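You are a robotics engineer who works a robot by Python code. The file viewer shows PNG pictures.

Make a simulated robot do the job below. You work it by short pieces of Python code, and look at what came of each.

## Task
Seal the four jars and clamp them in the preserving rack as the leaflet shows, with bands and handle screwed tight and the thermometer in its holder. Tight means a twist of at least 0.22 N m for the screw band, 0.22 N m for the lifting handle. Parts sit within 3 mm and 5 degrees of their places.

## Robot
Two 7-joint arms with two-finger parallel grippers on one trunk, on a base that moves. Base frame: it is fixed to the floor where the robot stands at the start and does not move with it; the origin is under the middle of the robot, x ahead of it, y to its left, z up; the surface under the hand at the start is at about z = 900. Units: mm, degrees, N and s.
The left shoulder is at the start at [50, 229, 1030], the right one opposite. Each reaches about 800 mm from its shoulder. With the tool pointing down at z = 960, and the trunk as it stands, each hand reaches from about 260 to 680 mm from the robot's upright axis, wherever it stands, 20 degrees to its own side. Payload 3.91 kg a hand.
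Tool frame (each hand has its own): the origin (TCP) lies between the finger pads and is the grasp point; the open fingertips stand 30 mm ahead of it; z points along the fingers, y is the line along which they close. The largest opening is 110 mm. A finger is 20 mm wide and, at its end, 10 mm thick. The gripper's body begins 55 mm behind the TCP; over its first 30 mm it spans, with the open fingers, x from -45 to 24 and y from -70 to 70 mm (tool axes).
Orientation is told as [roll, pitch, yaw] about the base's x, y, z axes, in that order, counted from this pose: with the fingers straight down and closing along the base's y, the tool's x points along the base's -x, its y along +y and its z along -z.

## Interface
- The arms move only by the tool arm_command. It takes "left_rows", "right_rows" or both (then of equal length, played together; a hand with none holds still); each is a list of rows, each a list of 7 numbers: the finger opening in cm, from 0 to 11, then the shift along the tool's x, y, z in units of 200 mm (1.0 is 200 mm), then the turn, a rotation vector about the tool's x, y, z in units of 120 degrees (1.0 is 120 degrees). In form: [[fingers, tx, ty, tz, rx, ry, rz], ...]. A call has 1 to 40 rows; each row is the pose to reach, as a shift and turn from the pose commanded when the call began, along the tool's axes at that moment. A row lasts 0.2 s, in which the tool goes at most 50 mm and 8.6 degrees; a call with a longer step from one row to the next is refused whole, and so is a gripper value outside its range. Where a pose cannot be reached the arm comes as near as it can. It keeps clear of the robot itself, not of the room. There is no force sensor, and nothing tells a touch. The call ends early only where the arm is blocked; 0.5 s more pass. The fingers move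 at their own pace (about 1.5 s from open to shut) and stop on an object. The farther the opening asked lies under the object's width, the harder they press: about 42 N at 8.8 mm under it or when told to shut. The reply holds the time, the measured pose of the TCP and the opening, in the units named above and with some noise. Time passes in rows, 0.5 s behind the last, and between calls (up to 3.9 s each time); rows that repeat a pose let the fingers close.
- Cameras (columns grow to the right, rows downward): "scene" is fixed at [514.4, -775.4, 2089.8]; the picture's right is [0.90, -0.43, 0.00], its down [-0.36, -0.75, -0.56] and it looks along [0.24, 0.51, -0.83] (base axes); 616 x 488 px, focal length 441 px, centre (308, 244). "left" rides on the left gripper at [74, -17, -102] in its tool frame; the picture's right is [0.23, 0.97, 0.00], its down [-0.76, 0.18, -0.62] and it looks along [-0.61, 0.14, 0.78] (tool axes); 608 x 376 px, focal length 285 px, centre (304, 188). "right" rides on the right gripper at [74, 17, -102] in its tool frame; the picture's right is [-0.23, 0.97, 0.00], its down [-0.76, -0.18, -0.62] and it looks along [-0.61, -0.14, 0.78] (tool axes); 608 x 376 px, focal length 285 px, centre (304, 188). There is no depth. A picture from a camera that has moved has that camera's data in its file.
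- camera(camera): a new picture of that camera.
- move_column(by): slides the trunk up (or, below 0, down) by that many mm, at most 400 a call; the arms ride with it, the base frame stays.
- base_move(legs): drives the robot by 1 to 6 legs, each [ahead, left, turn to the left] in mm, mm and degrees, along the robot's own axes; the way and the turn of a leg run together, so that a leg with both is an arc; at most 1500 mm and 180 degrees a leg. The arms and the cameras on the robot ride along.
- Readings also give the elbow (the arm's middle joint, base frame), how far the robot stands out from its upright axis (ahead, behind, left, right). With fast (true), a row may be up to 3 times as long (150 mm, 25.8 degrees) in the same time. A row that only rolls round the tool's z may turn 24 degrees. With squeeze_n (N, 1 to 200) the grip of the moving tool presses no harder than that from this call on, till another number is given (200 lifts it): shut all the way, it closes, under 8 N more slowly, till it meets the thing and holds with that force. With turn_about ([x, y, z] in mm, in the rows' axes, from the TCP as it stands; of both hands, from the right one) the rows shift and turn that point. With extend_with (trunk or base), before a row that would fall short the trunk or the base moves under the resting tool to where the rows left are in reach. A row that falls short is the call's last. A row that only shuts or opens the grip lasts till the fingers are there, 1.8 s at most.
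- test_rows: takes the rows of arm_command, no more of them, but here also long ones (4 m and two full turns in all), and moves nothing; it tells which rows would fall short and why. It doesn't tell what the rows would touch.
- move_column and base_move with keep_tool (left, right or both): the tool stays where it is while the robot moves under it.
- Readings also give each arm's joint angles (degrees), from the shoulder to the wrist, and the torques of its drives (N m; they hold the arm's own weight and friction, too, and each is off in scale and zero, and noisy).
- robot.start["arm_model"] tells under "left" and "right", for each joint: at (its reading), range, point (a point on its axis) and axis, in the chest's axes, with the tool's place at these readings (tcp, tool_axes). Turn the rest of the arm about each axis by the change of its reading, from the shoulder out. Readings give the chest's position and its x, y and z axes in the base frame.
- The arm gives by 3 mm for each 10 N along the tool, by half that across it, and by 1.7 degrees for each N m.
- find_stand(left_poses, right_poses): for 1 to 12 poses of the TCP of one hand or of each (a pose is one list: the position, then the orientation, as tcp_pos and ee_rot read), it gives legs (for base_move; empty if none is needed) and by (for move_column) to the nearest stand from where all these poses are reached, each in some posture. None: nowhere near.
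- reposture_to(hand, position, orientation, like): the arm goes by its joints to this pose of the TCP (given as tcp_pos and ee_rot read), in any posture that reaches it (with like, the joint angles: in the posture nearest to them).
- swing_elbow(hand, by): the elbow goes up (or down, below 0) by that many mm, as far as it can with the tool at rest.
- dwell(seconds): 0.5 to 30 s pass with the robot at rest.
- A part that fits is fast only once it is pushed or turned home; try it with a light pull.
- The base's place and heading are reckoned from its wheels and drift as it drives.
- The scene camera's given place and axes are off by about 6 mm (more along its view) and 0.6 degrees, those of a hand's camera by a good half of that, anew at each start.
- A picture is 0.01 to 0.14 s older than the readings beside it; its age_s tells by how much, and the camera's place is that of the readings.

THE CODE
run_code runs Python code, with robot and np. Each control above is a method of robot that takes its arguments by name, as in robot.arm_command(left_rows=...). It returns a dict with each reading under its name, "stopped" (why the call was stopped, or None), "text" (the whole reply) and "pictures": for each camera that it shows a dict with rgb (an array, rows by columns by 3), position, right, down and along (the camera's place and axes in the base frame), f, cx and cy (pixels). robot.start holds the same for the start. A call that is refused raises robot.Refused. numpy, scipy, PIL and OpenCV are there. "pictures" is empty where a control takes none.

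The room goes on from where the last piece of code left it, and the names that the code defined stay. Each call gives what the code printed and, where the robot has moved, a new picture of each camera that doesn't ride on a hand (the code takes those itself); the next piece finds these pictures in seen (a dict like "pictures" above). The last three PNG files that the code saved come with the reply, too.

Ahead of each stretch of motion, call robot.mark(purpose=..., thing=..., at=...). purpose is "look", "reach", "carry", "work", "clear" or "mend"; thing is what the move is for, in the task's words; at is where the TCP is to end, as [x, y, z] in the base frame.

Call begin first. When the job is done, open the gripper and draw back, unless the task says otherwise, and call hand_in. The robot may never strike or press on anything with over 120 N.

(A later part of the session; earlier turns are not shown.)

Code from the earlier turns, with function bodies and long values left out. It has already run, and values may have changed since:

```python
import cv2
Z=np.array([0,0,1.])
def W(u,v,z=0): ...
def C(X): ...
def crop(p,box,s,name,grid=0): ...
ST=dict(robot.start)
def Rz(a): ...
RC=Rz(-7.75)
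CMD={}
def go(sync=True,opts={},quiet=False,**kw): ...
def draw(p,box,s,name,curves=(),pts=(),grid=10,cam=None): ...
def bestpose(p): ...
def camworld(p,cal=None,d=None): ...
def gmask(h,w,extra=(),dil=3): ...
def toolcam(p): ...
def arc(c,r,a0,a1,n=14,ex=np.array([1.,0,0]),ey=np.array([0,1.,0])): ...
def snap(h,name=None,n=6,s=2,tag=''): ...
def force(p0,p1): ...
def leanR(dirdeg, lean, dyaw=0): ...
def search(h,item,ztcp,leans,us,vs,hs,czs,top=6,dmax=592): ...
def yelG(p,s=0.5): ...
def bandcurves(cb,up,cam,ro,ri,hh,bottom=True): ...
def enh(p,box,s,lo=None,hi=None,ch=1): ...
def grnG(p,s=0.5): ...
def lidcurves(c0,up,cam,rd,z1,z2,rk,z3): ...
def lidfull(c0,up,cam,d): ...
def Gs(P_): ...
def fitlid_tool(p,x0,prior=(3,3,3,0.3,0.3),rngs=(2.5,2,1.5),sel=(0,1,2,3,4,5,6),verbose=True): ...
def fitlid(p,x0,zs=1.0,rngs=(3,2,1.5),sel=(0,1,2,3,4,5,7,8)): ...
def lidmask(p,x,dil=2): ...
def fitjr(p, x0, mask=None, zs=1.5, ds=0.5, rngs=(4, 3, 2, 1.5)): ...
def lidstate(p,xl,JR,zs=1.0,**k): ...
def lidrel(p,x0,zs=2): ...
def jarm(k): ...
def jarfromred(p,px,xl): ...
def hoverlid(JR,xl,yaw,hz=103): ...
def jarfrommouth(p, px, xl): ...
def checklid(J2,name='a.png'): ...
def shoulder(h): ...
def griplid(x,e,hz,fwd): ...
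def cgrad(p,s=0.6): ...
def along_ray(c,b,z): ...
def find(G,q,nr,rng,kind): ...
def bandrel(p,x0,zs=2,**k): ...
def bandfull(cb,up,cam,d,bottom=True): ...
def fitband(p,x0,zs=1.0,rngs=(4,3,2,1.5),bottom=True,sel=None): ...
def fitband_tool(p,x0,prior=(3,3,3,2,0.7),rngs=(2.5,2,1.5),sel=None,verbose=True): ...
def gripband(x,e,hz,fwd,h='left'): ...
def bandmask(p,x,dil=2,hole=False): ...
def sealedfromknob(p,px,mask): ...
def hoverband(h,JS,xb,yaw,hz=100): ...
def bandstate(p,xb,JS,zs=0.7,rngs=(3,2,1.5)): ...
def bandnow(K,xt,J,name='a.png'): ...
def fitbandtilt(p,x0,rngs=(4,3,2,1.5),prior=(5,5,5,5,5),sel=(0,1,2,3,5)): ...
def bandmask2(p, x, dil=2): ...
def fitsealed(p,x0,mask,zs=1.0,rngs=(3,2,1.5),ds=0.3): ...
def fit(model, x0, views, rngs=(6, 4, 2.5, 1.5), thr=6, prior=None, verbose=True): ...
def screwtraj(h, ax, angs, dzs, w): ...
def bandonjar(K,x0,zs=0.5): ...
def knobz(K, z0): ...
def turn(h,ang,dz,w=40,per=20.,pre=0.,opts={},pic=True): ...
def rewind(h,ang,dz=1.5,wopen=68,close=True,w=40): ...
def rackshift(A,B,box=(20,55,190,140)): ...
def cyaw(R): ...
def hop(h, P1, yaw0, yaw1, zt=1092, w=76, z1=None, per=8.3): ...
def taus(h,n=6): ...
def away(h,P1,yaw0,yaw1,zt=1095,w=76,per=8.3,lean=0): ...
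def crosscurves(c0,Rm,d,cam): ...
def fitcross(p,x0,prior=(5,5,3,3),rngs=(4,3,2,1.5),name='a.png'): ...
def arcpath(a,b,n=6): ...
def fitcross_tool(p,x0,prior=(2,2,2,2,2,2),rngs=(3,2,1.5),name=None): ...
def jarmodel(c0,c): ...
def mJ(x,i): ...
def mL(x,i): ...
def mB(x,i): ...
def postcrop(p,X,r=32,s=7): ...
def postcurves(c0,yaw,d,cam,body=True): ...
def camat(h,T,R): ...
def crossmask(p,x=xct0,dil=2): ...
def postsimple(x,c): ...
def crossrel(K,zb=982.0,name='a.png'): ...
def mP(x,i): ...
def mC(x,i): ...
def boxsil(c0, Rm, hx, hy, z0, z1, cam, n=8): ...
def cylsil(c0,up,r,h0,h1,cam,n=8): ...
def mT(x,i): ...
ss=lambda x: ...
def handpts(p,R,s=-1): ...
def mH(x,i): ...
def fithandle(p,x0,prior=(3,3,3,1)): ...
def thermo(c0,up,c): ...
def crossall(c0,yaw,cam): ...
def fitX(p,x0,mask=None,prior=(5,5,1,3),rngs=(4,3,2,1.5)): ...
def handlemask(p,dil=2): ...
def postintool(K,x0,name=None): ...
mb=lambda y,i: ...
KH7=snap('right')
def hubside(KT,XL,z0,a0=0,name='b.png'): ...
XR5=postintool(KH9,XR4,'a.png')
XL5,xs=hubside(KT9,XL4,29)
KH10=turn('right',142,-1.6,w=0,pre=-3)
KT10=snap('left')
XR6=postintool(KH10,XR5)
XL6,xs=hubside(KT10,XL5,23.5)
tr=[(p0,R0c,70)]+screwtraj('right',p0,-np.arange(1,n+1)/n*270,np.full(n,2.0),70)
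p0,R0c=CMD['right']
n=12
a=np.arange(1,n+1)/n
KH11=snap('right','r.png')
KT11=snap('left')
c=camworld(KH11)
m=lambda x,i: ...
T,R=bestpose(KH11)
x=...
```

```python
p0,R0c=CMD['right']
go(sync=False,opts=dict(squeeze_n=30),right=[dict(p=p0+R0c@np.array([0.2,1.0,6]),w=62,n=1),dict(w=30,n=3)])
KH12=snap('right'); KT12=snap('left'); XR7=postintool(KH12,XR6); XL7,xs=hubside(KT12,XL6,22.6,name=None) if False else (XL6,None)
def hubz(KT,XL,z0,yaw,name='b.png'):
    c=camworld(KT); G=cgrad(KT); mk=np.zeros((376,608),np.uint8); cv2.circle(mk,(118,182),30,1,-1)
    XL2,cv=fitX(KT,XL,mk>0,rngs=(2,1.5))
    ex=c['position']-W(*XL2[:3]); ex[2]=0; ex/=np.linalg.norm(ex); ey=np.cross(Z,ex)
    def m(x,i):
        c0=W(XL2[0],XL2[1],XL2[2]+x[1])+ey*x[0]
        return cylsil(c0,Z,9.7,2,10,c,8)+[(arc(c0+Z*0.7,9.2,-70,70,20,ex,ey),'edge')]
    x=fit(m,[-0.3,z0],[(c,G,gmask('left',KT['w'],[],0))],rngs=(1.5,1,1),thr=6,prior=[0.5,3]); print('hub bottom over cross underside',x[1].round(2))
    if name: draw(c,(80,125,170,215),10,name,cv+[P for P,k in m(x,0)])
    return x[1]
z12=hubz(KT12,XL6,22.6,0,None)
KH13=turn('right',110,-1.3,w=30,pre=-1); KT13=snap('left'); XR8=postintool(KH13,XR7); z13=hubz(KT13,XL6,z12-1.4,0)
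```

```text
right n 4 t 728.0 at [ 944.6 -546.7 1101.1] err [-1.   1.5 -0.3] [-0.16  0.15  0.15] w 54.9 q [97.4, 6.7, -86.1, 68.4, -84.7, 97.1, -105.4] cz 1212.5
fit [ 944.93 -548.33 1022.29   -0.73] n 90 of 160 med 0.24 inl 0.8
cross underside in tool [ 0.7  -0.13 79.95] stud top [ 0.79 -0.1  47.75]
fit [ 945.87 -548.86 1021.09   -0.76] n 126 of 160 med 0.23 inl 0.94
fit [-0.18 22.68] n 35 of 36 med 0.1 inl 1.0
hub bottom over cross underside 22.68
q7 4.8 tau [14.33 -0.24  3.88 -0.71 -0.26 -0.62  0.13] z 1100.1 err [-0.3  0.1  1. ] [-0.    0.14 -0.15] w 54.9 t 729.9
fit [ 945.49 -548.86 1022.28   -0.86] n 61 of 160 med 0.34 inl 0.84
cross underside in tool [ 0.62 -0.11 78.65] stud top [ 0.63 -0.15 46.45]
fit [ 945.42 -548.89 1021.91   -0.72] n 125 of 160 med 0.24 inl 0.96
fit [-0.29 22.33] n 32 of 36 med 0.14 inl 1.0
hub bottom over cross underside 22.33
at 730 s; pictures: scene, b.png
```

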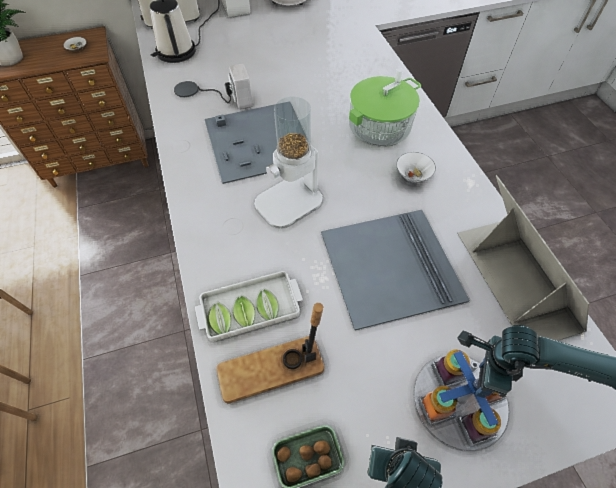

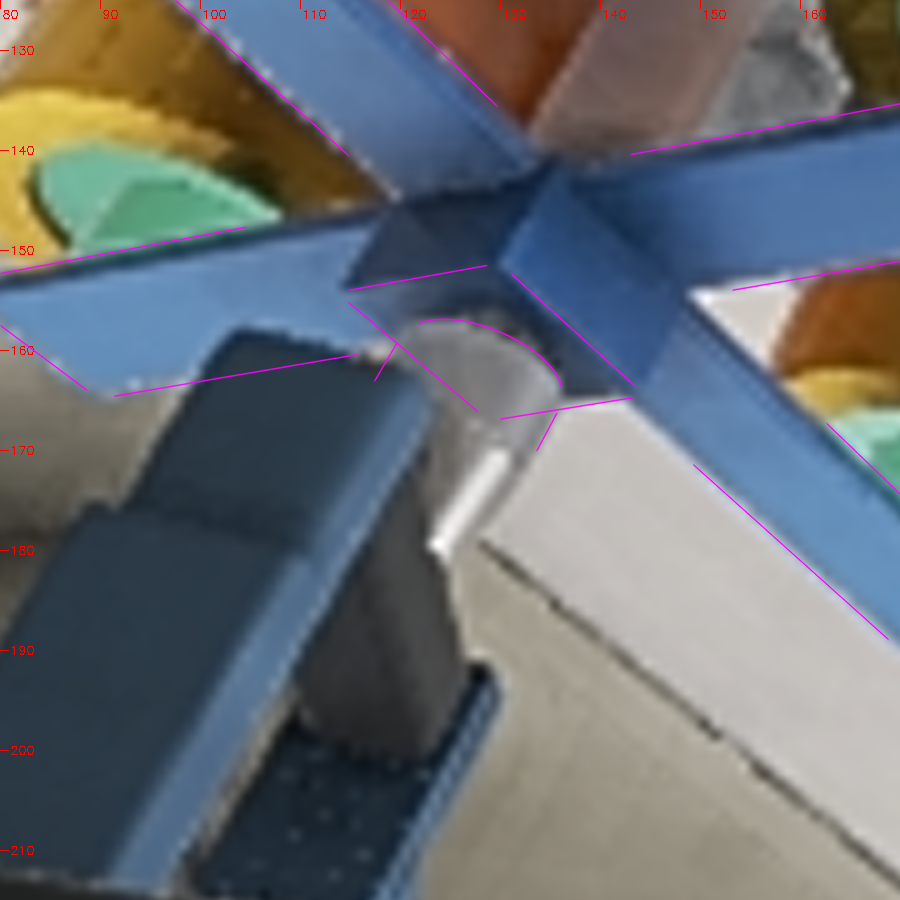

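```python
tot=0
for st in (60,24,24,24,24):
    K=turn('right',st,-st/90,w=30,per=24,opts=dict(squeeze_n=22)); tot+=st
    if K['tau'][6]>0.24 or abs(K['w']-54.9)>0.8: break
KH14=K; KT14=snap('left'); print(tot); XR9=postintool(KH14,XR8); z14=hubz(KT14,XL6,21.2,0); draw(toolcam(KH14),(220,70,380,200),6,'a.png');
```

```text
q7 64.7 tau [13.47  0.63  2.73 -1.62 -0.57 -0.07  0.07] z 1101.5 err [-0.7 -1.8  3.1] [ 0.1  -0.03 -0.05] w 54.9 t 730.9
q7 88.6 tau [13.17  1.13  3.23 -0.83 -0.59 -0.35  0.13] z 1101.5 err [-1.2 -1.5  3.3] [-0.    0.    0.05] w 54.9 t 731.6
q7 112.4 tau [13.61  0.85  2.22 -1.59 -0.5   0.32  0.08] z 1102.0 err [-0.2 -0.7  4.1] [-0.    0.    0.05] w 54.9 t 732.3
q7 136.2 tau [12.7   0.76  1.56 -1.45 -0.49  0.25  0.1 ] z 1101.9 err [-0.3 -0.3  4.3] [0.09 0.11 0.05] w 54.9 t 732.9
q7 159.9 tau [12.54  0.77  2.22 -0.81 -0.11  0.23  0.09] z 1101.2 err [-1.6  0.3  3.8] [0.   0.   0.05] w 54.9 t 733.5
156
fit [ 944.98 -548.32 1022.41   -1.49] n 98 of 160 med 0.26 inl 0.76
cross underside in tool [ 0.98  0.03 78.59] stud top [ 0.99  0.04 46.39]
fit [ 945.81 -548.58 1021.87   -0.69] n 121 of 160 med 0.24 inl 0.96
fit [-0.22 22.03] n 36 of 36 med 0.14 inl 1.0
hub bottom over cross underside 22.03
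at 734 s; pictures: scene, b.png, a.png
```

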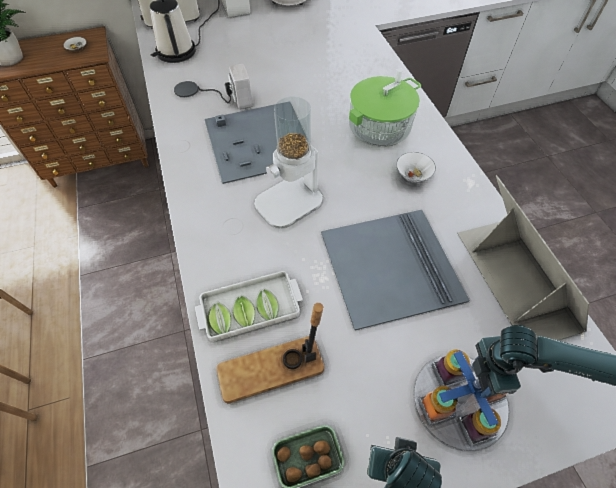

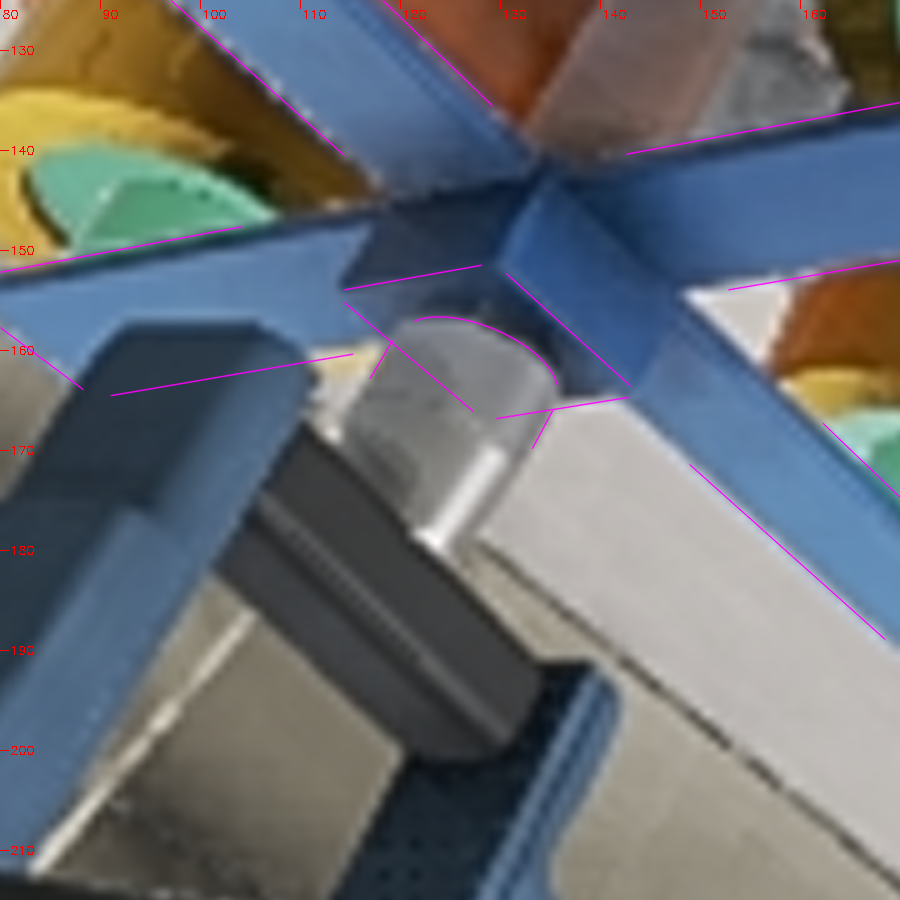

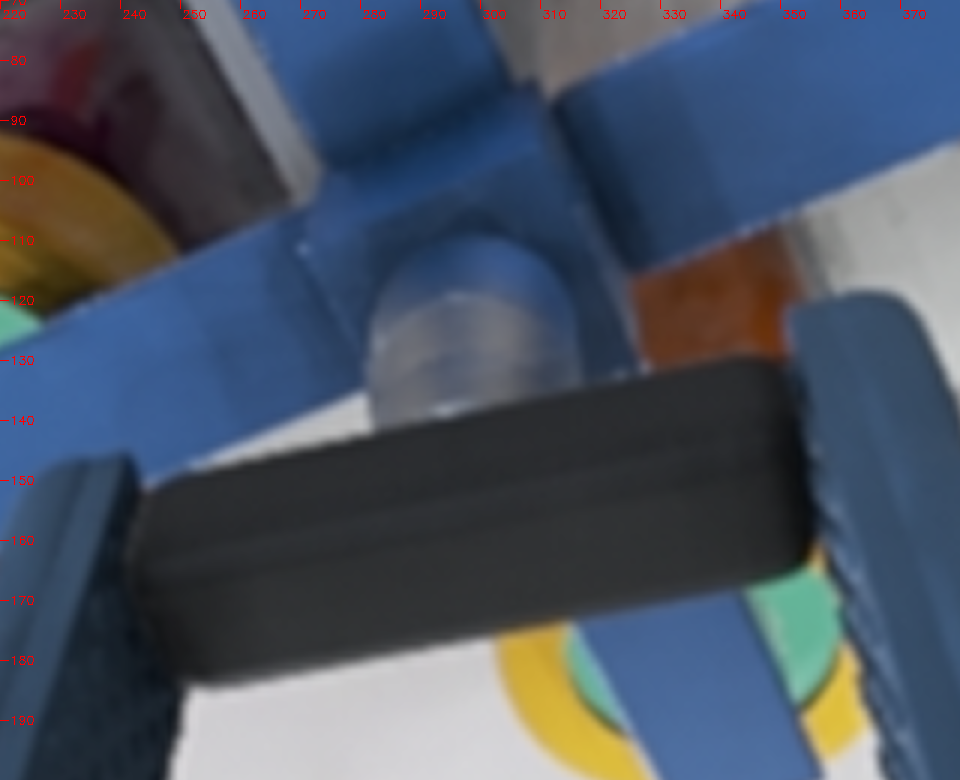

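```python
def regrip(ang,dz,wclose,wopen=70):
    p0,R0c=CMD['right']; n=int(np.ceil(ang/23)); a=np.arange(1,n+1)/n
    tr=[(p0,R0c,wopen),(p0+Z*dz,R0c,wopen)]+screwtraj('right',p0,-a*ang,np.full(n,dz),wopen)
    go(sync=False,right=tr); K=snap('right'); c=camworld(K); T,R=bestpose(K)
    m=lambda x,i:boxsil(W(x[0],x[1],x[3]),RC@Rz(x[2]),27.1,6.7,0,13.8,c)
    x=fit(m,[945.4,-548.4,cyaw(R)+(0 if wclose<10 else 90),1073],[(c,cgrad(K),gmask('right',K['w'],[],1))],rngs=(4,3,2,1.5),thr=8,prior=[2,2,3,1])
    xt=R.T@(W(x[0],x[1],x[3])-T); dy=(x[2]-cyaw(R)+45)%90-45; print('bar in tool',xt.round(2),'yaw rel',dy); draw(c,(220,70,380,200),5,'a.png',[P for P,k in m(x,0)])
    return K,xt,dy
K,xt,dy=regrip(270,9,0)
```

```text
right n 14 t 737.0 at [ 946.4 -547.3 1106.9] err [0.9 1.  0.5] [0.24 0.15 0.35] w 69.9 q [96.9, 7.0, -84.9, 68.9, -85.8, 97.6, -109.4] cz 1214.6
fit [ 945.84 -547.08   78.68 1072.55] n 31 of 96 med 0.14 inl 0.97
bar in tool [-0.09  0.56 34.42] yaw rel 1.388839816394281
at 737 s; pictures: scene, a.png
```

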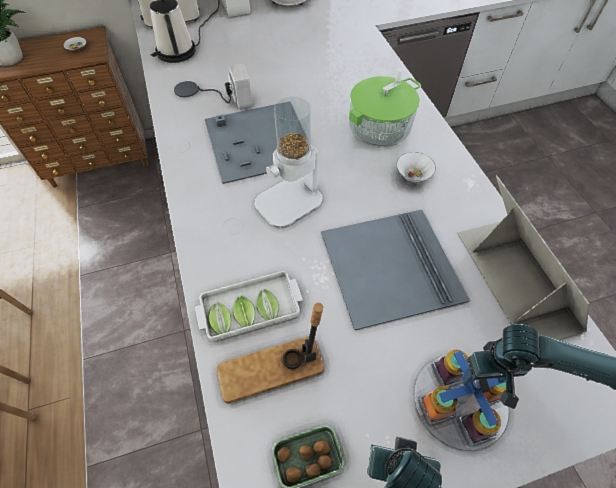

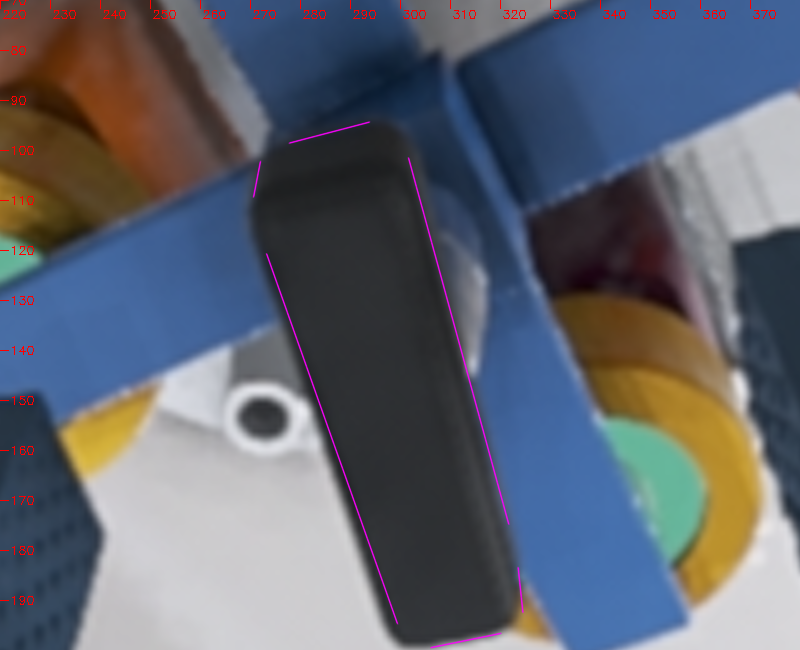

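```python
p0,R0c=CMD['right']
go(sync=False,opts=dict(squeeze_n=22),right=[dict(p=p0+Z*-2.0,w=40,n=1),dict(w=0,n=2)])
K=snap('right'); w0=K['w']; print(w0,K['tau']); tot=0
if w0<17:
    for st in (138,69,69):
        K=turn('right',st,-st/280,w=0,per=23.5); tot+=st
        if K['tau'][6]>0.24 or abs(K['w']-w0)>0.8: break
KH15=K; KT15=snap('left'); print(tot); XR10=postintool(KH15,XR9); z15=hubz(KT15,XL6,21.2,0)
```

```text
right n 3 t 739.9 at [ 945.  -547.3 1104.4] err [-0.5  1.   0. ] [ 0.36  0.22 -0.05] w 15.4 q [96.7, 7.0, -85.1, 69.1, -85.8, 97.5, -108.9] cz 1214.6
15.4 [15.67  0.82  4.27 -0.03 -0.01  0.66  0.05]
q7 28.6 tau [16.73  1.47  4.78 -0.84 -0.81 -0.43  0.14] z 1103.6 err [-0.6 -0.1 -0.3] [-0.32 -0.02  0.05] w 15.3 t 741.6
q7 98.0 tau [16.25  1.99  4.55 -1.93 -0.55  0.32  0.15] z 1104.2 err [ 0.5 -1.8  0.6] [-0.07  0.07 -0.35] w 15.3 t 742.6
q7 165.9 tau [15.4   1.05  3.25 -1.44 -0.41  0.5   0.05] z 1103.6 err [-1.1  0.5  0.2] [0.09 0.18 0.05] w 15.3 t 743.6
276
fit [ 944.44 -548.87 1021.98   -0.77] n 88 of 160 med 0.22 inl 0.81
cross underside in tool [ 0.93  0.46 81.88] stud top [ 0.81  0.42 49.68]
fit [ 945.29 -548.97 1021.63   -0.81] n 126 of 160 med 0.2 inl 0.96
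fit [-0.2  20.96] n 34 of 36 med 0.1 inl 1.0
hub bottom over cross underside 20.96
at 744 s; pictures: scene, b.png
```

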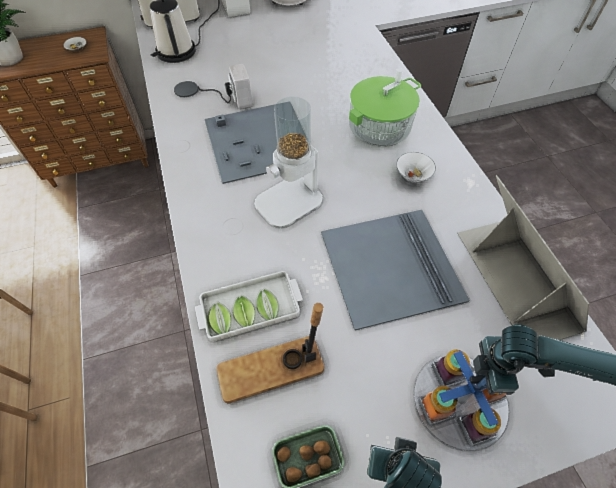

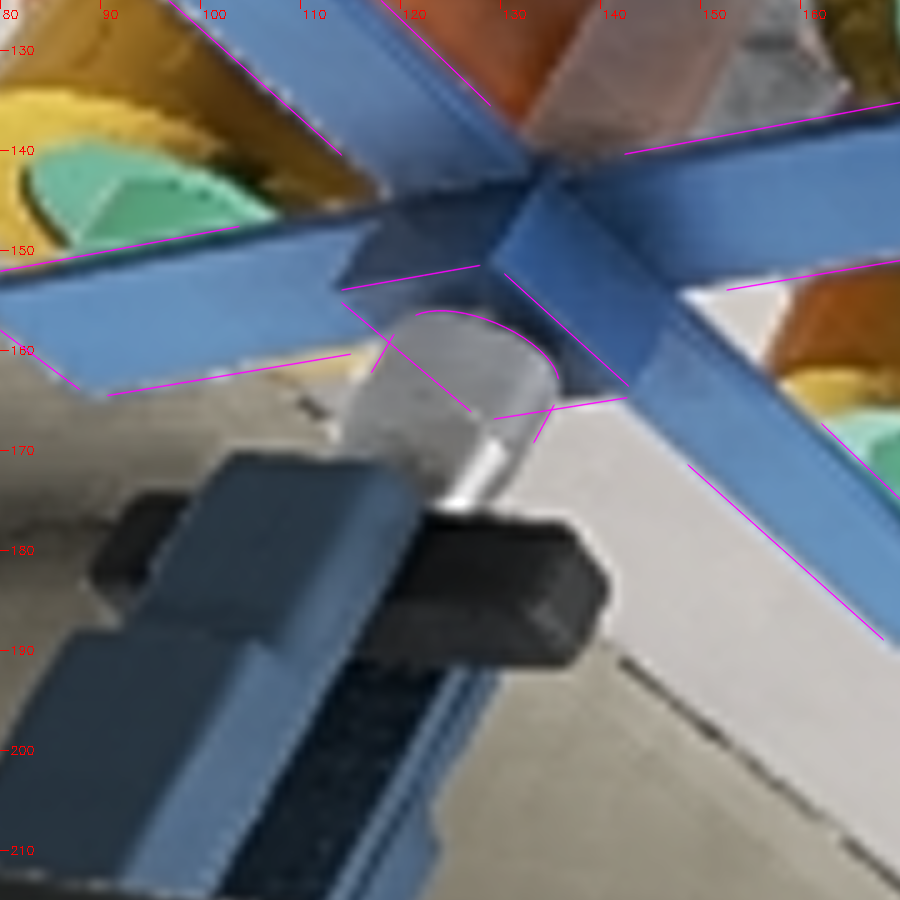

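```python
def stroke(steps=(69,46,46,20)):
    p0,R0c=CMD['right']; n=8; a=np.arange(1,n+1)/n
    tr=[(p0,R0c,68)]+screwtraj('right',p0,-a*181,a*0.3,68); tr+=[(tr[-1][0],tr[-1][1],0)]*2
    go(sync=False,right=tr); K=snap('right'); w0=K['w']; print(w0,K['tau']); tot=0; hit=False
    if w0<17:
        for st in steps:
            K=turn('right',st,-st/280,w=0,per=23.5); tot+=st
            if K['tau'][6]>0.24 or abs(K['w']-w0)>0.8: hit=True; break
    print('turned',tot,hit); return K,hit
KH16,hit=stroke((69,56,56)); KT16=snap('left'); XR11=postintool(KH16,XR10,'a.png'); z16=hubz(KT16,XL6,20.4,0)
```

```text
right n 11 t 749.3 at [ 945.5 -548.4 1102.9] err [-0.1 -0.2 -0.8] [-0.19  0.06 -0.15] w 15.3 q [98.2, 6.7, -87.2, 68.5, -83.6, 96.6, -14.2] cz 1211.1
15.3 [16.33  0.01  4.45 -1.15 -0.36 -0.15  0.03]
q7 54.5 tau [16.49  1.79  4.51 -1.59 -0.5   0.25  0.11] z 1102.7 err [-0.  -0.3 -0.7] [-0.08  0.21 -0.05] w 15.3 t 750.3
q7 110.5 tau [16.74  1.28  4.34 -1.72 -0.48 -0.16  0.09] z 1102.5 err [-0.1 -0.3 -0.7] [-0.1   0.17 -0.25] w 15.3 t 751.4
q7 166.0 tau [16.91  0.87  4.43 -2.   -0.5  -0.16  0.12] z 1102.3 err [ 0.8  0.5 -0.7] [-0.04  0.13 -0.15] w 15.3 t 752.3
turned 181 False
fit [ 945.58 -548.47 1021.49   -1.63] n 88 of 160 med 0.22 inl 0.81
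cross underside in tool [-0.02  0.4  81.37] stud top [-0.08  0.42 49.17]
fit [ 945.62 -548.63 1021.51   -0.77] n 126 of 160 med 0.23 inl 0.97
fit [-0.19 20.55] n 35 of 36 med 0.13 inl 0.97
hub bottom over cross underside 20.55
at 752 s; pictures: scene, a.png, b.png
```

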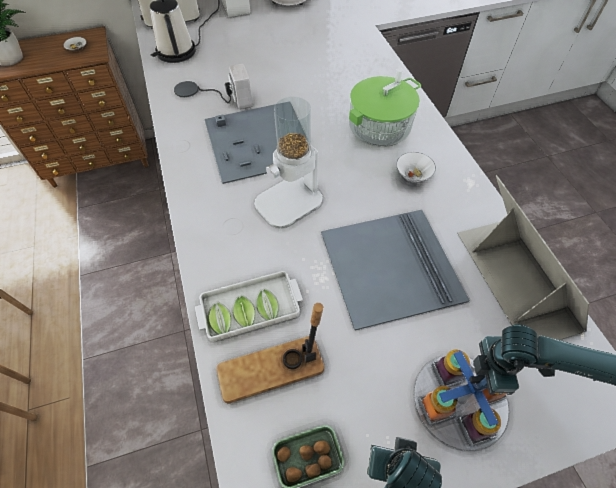

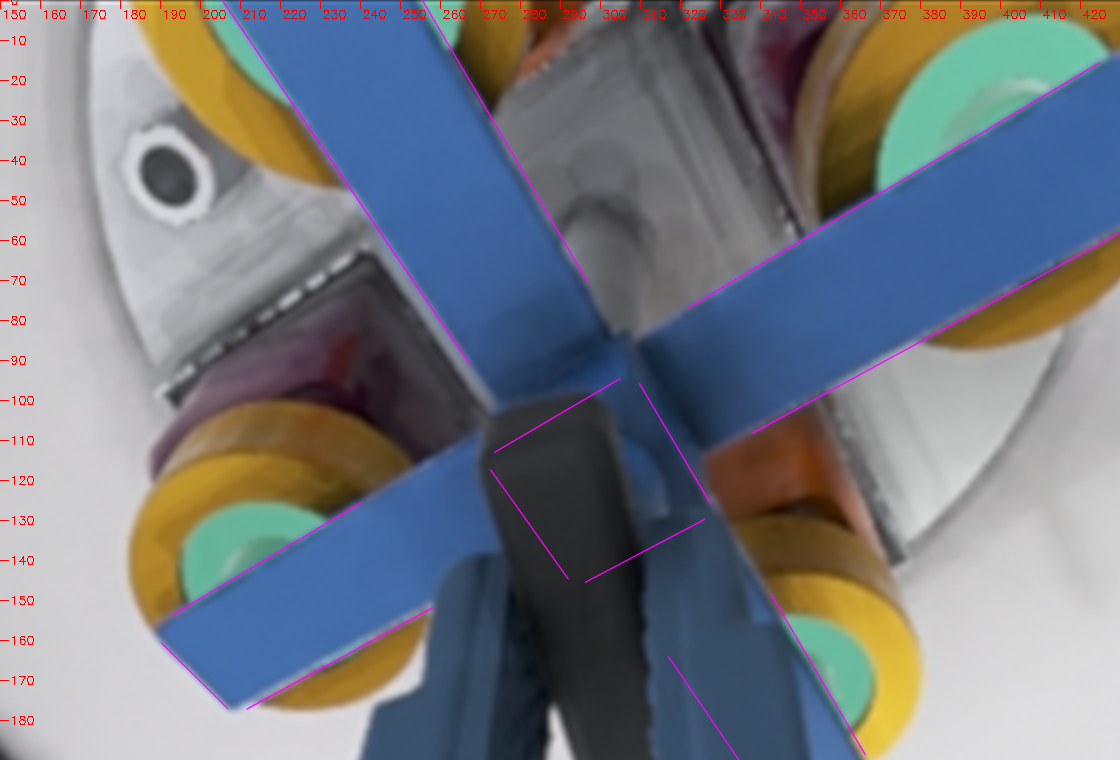

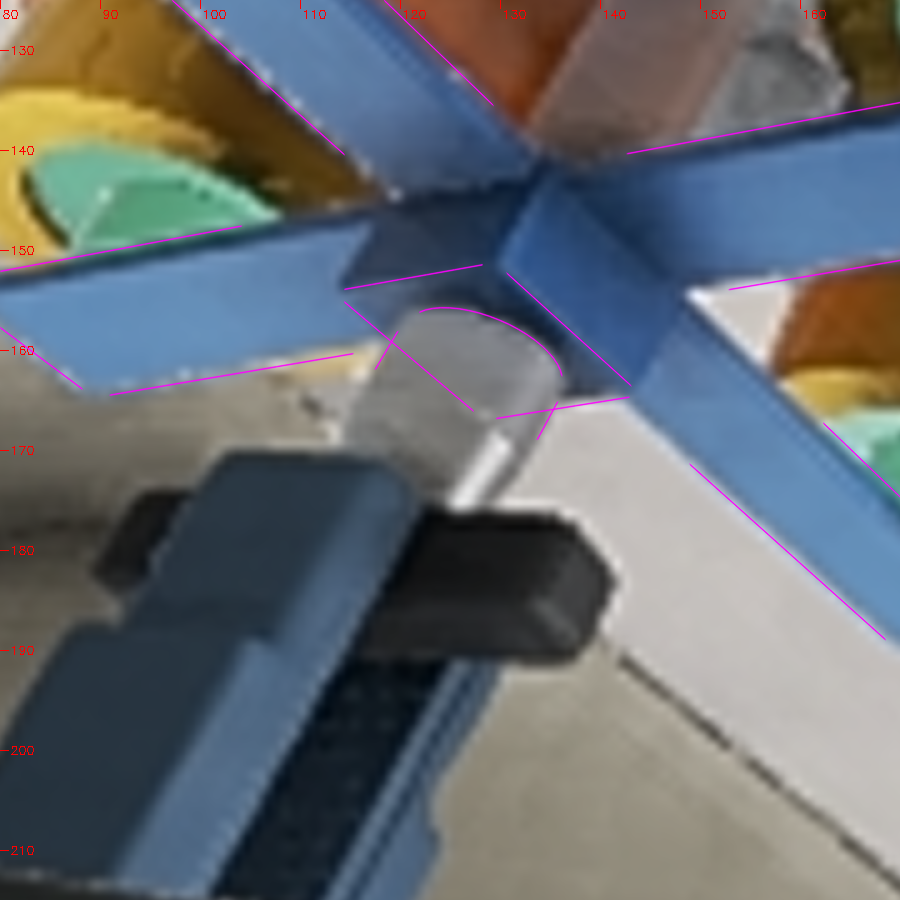

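```python
KH17,hit=stroke((69,56,56)); KT17=snap('left'); XR12=postintool(KH17,XR11,'a.png'); z17=hubz(KT17,XL6,20.0,0)
```

```text
right n 11 t 757.9 at [ 945.7 -547.8 1103.2] err [ 0.2  0.5 -0.1] [0.03 0.1  0.05] w 15.3 q [98.5, 6.9, -87.3, 68.9, -83.5, 96.4, -14.1] cz 1209.8
15.3 [16.06  0.17  4.8  -0.35  0.02  0.09  0.04]
q7 55.0 tau [16.48  0.71  4.62 -0.95 -0.4  -0.22  0.08] z 1102.9 err [-0.1  0.2 -0.2] [-0.    0.   -0.35] w 15.3 t 759.1
q7 110.4 tau [16.45  0.49  4.32 -1.46 -0.32 -0.13  0.08] z 1103.4 err [-0.5 -0.9  0.5] [-0.    0.   -0.05] w 15.3 t 760.0
q7 165.9 tau [16.33  1.81  4.51 -1.83 -0.42  0.18  0.02] z 1103.2 err [-0.5 -0.6  0.5] [ 0.    0.   -0.05] w 15.3 t 761.0
turned 181 False
fit [ 945.11 -549.37 1021.9    -1.25] n 88 of 160 med 0.24 inl 0.77
cross underside in tool [ 0.16  0.37 81.6 ] stud top [ 0.16  0.39 49.4 ]
fit [ 945.38 -548.82 1021.66   -0.73] n 127 of 160 med 0.23 inl 0.97
fit [-0.37 20.09] n 34 of 36 med 0.15 inl 1.0
hub bottom over cross underside 20.09
at 761 s; pictures: scene, a.png, b.png
```

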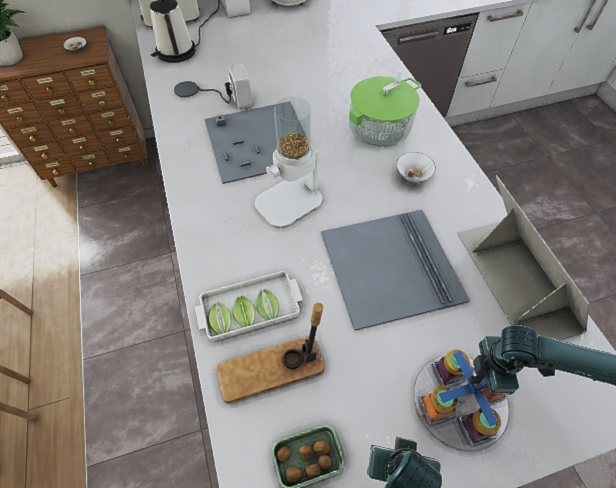

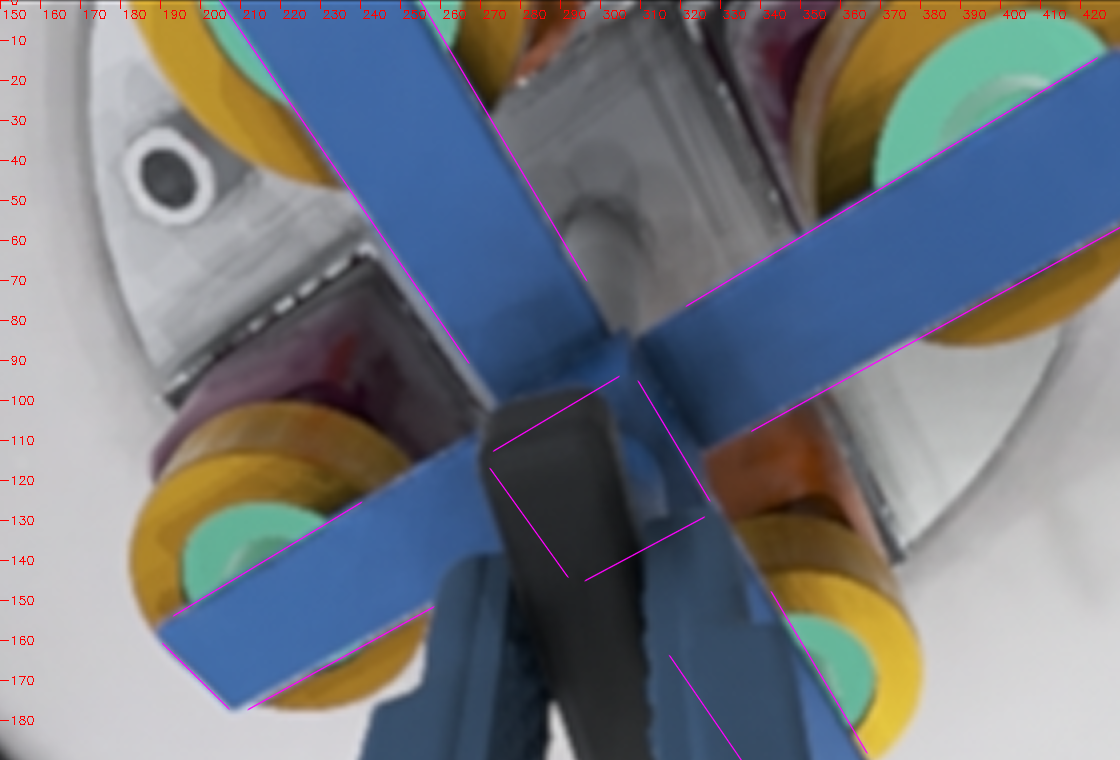

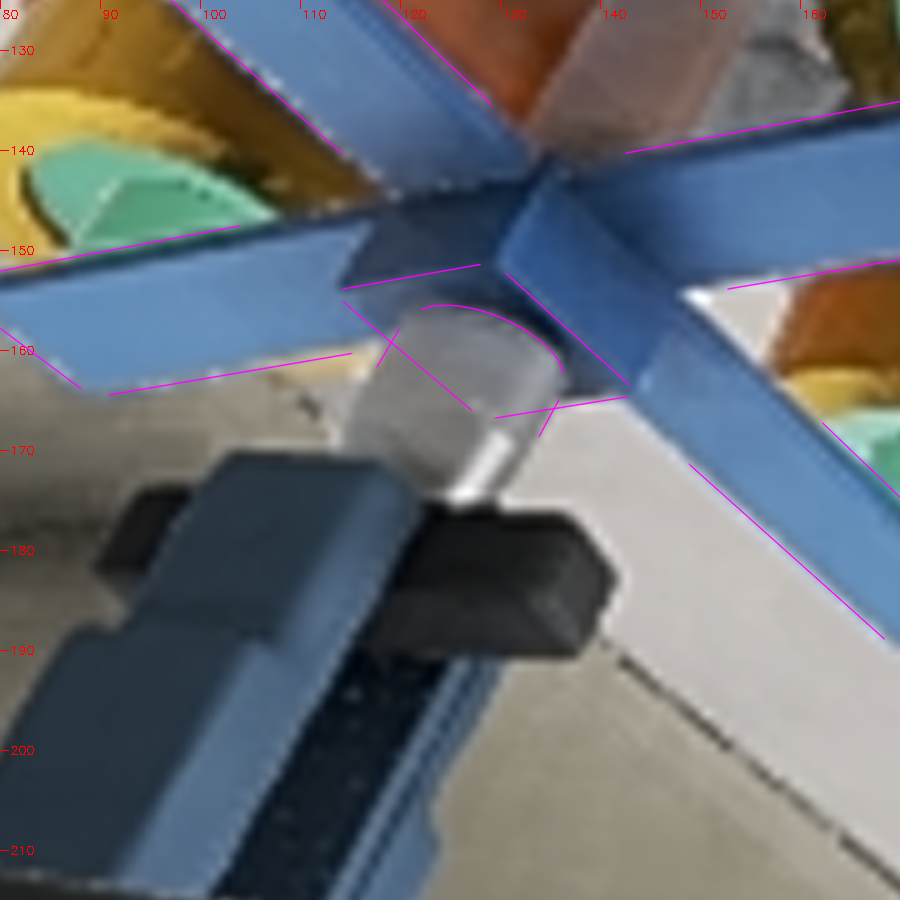

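```python
KH18,hit=stroke((60,60,61)); KT18=snap('left'); XR13=postintool(KH18,XR12,'a.png'); z18=hubz(KT18,XL6,19.6,0)
```

```text
right n 11 t 766.8 at [ 947.6 -549.2 1102.6] err [ 2.1 -1.  -0.4] [-0.1   0.03 -0.15] w 15.3 q [98.3, 7.1, -87.4, 69.0, -83.5, 96.2, -14.2] cz 1211.9
15.3 [16.17  0.62  5.16 -0.6  -0.42 -0.23 -0.01]
q7 45.5 tau [17.2   1.06  4.55 -1.45 -0.74 -0.42  0.03] z 1102.9 err [ 1.8 -1.4  0.1] [0.19 0.12 0.35] w 15.3 t 767.9
q7 105.2 tau [16.85  1.6   4.46 -2.24 -0.75  0.02  0.07] z 1101.7 err [-1.6 -0.9 -0.9] [ 0.14 -0.03  0.45] w 15.3 t 768.8
q7 165.8 tau [16.13  1.55  4.11 -1.91 -0.34  0.28  0.12] z 1101.1 err [-0.4 -0.  -1.2] [ 0.04 -0.13  0.25] w 15.3 t 769.9
turned 181 False
fit [ 945.26 -549.41 1021.51   -0.91] n 89 of 160 med 0.25 inl 0.82
cross underside in tool [ 0.8   0.45 80.36] stud top [ 0.83  0.42 48.16]
fit [ 945.12 -549.2  1021.56   -0.86] n 124 of 160 med 0.23 inl 0.94
fit [-0.25 19.56] n 33 of 36 med 0.13 inl 1.0
hub bottom over cross underside 19.56
at 770 s; pictures: scene, a.png, b.png
```

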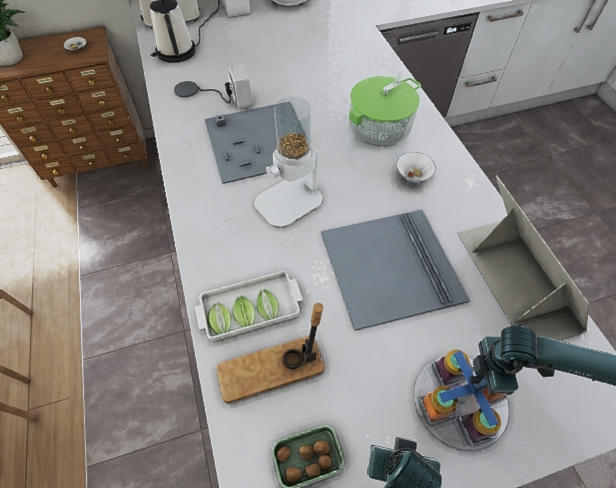

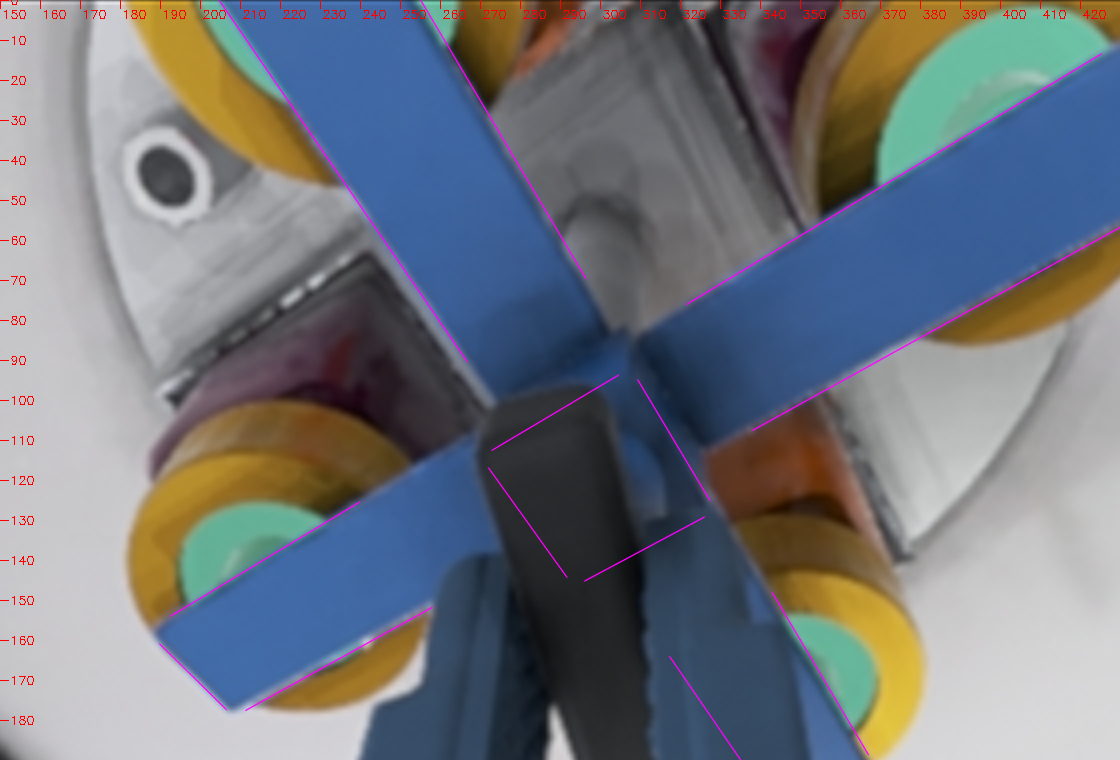

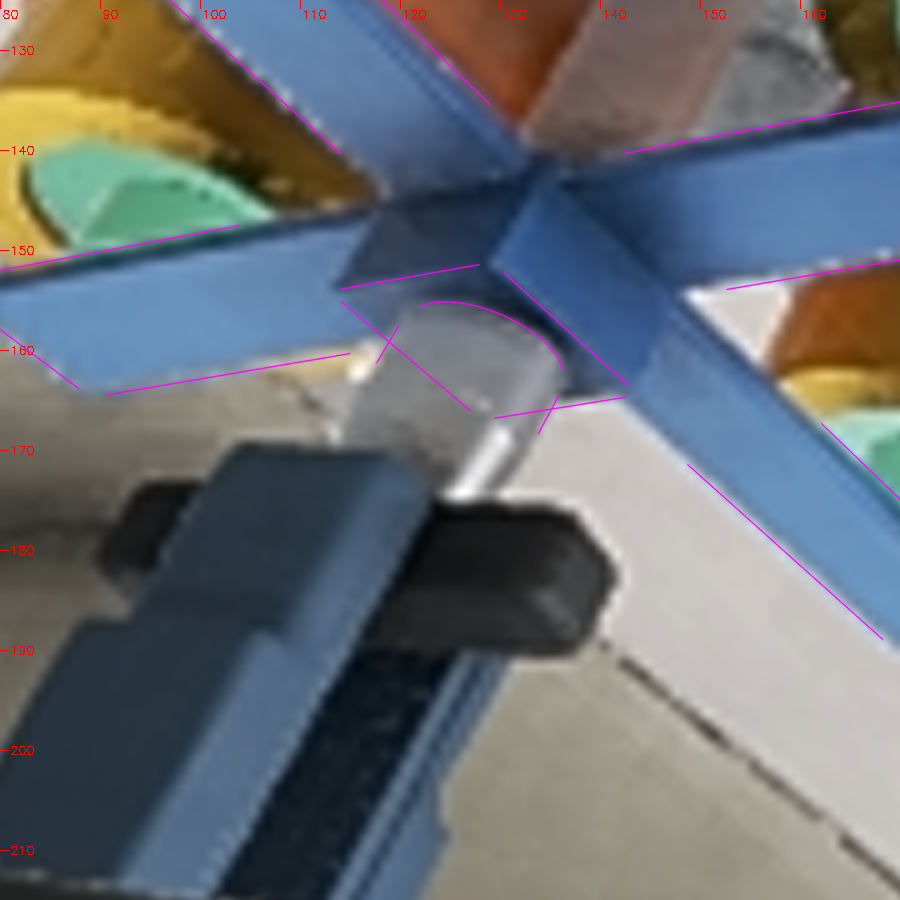

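```python
KH19,hit=stroke((46,45,45,45)); KT19=snap('left'); XR14=postintool(KH19,XR13,'a.png'); z19=hubz(KT19,XL6,19.2,0)
```

```text
right n 11 t 776.0 at [ 945.3 -548.5 1102.5] err [-0.2 -0.3 -0.1] [-0.19  0.06 -0.15] w 15.3 q [98.0, 7.0, -87.2, 68.9, -83.7, 96.4, -14.2] cz 1212.7
15.3 [16.    0.86  5.19 -0.74 -0.4  -0.22  0.01]
q7 31.6 tau [16.87  1.44  4.71 -0.82 -0.51 -0.22  0.06] z 1102.3 err [-0.6 -0.8 -0.2] [-0.06  0.19  0.15] w 15.3 t 776.9
q7 76.3 tau [16.94  1.51  4.4  -2.08 -0.88 -0.19  0.12] z 1102.0 err [-0.3 -1.1 -0.3] [0.18 0.13 0.45] w 15.3 t 777.6
q7 120.9 tau [16.56  2.39  3.84 -1.81 -0.73  0.06  0.09] z 1101.8 err [-0.9 -0.7 -0.4] [0.25 0.19 0.35] w 15.3 t 778.4
q7 166.0 tau [16.59  1.12  3.74 -2.08 -0.4   0.25  0.13] z 1101.7 err [-0.6 -0.9 -0.3] [ 0.22 -0.   -0.05] w 15.3 t 779.3
turned 181 False
fit [ 944.96 -549.38 1021.33   -1.26] n 85 of 160 med 0.26 inl 0.85
cross underside in tool [ 0.82  0.43 80.24] stud top [ 0.76  0.33 48.04]
fit [ 944.85 -549.39 1021.52   -0.75] n 124 of 160 med 0.17 inl 0.95
fit [-0.26 19.21] n 33 of 36 med 0.08 inl 1.0
hub bottom over cross underside 19.21
at 779 s; pictures: scene, a.png, b.png
```

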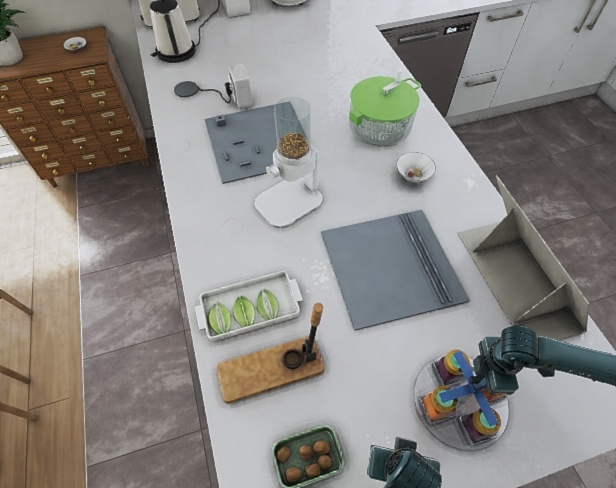

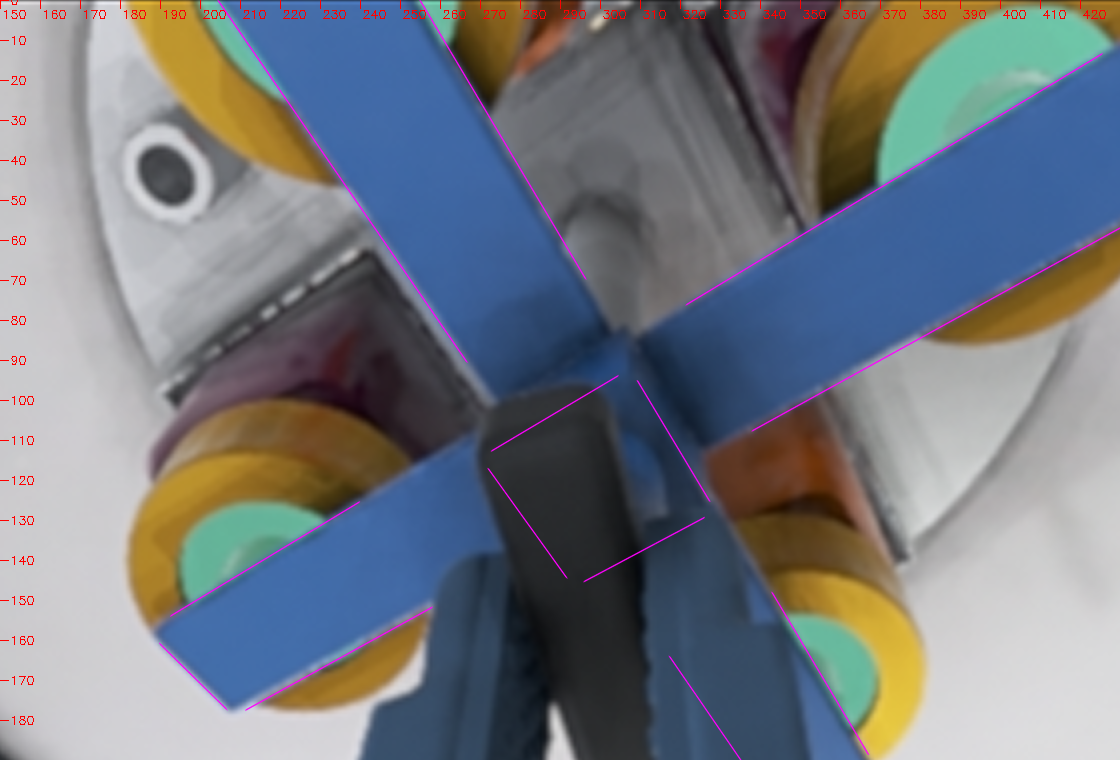

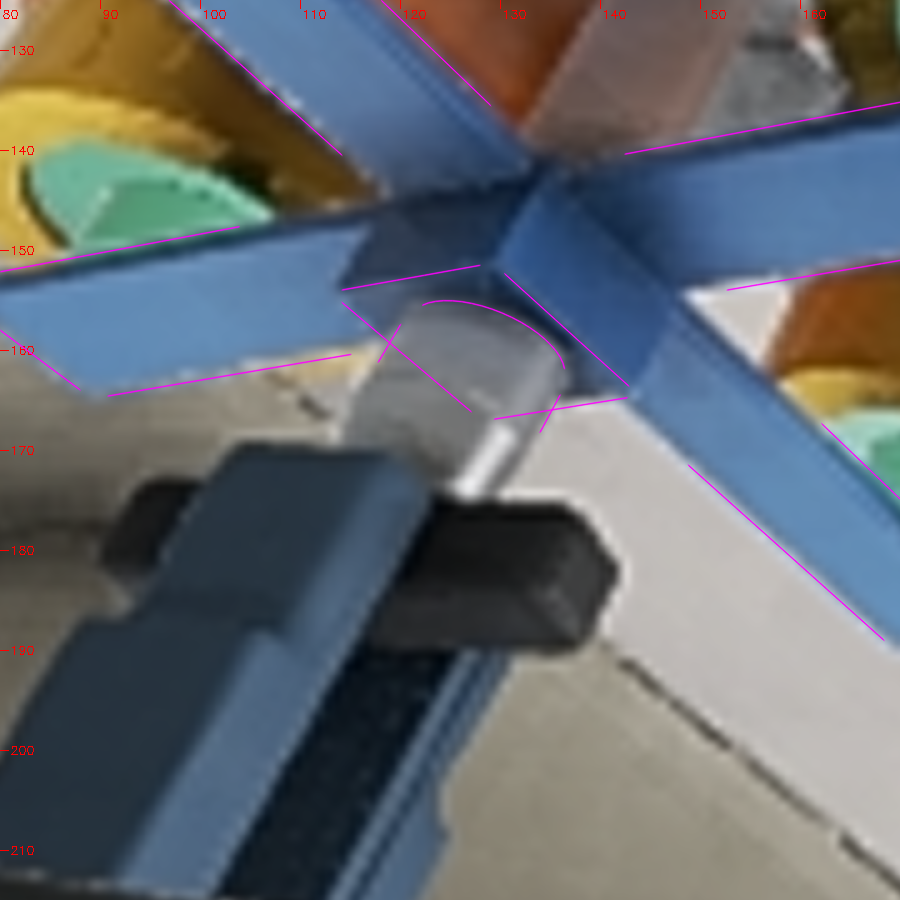

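```python
KH20,hit=stroke((60,60,61)); KT20=snap('left'); XR15=postintool(KH20,XR14,'a.png'); z20=hubz(KT20,XL6,18.8,0)
```

```text
right n 11 t 785.0 at [ 945.7 -547.8 1101.8] err [ 0.2  0.5 -0.5] [-0.06 -0.19  0.15] w 15.3 q [98.6, 6.6, -87.5, 68.5, -83.3, 96.6, -14.4] cz 1207.9
15.3 [16.06  0.28  4.56 -0.14  0.1   0.03 -0.04]
q7 44.9 tau [16.25  1.45  4.43 -1.   -0.53 -0.26  0.45] z 1101.6 err [ 0.3  0.6 -0.5] [ 0.02 -0.2   0.65] w 15.2 t 786.0
turned 60 True
fit [ 946.18 -549.2  1021.36   -1.51] n 92 of 160 med 0.39 inl 0.77
cross underside in tool [-0.46 -0.02 80.07] stud top [-0.47  0.06 47.87]
fit [ 945.03 -549.21 1021.21   -0.76] n 121 of 160 med 0.23 inl 0.94
fit [-0.37 19.17] n 31 of 36 med 0.16 inl 0.9
hub bottom over cross underside 19.17
at 786 s; pictures: scene, a.png, b.png
```

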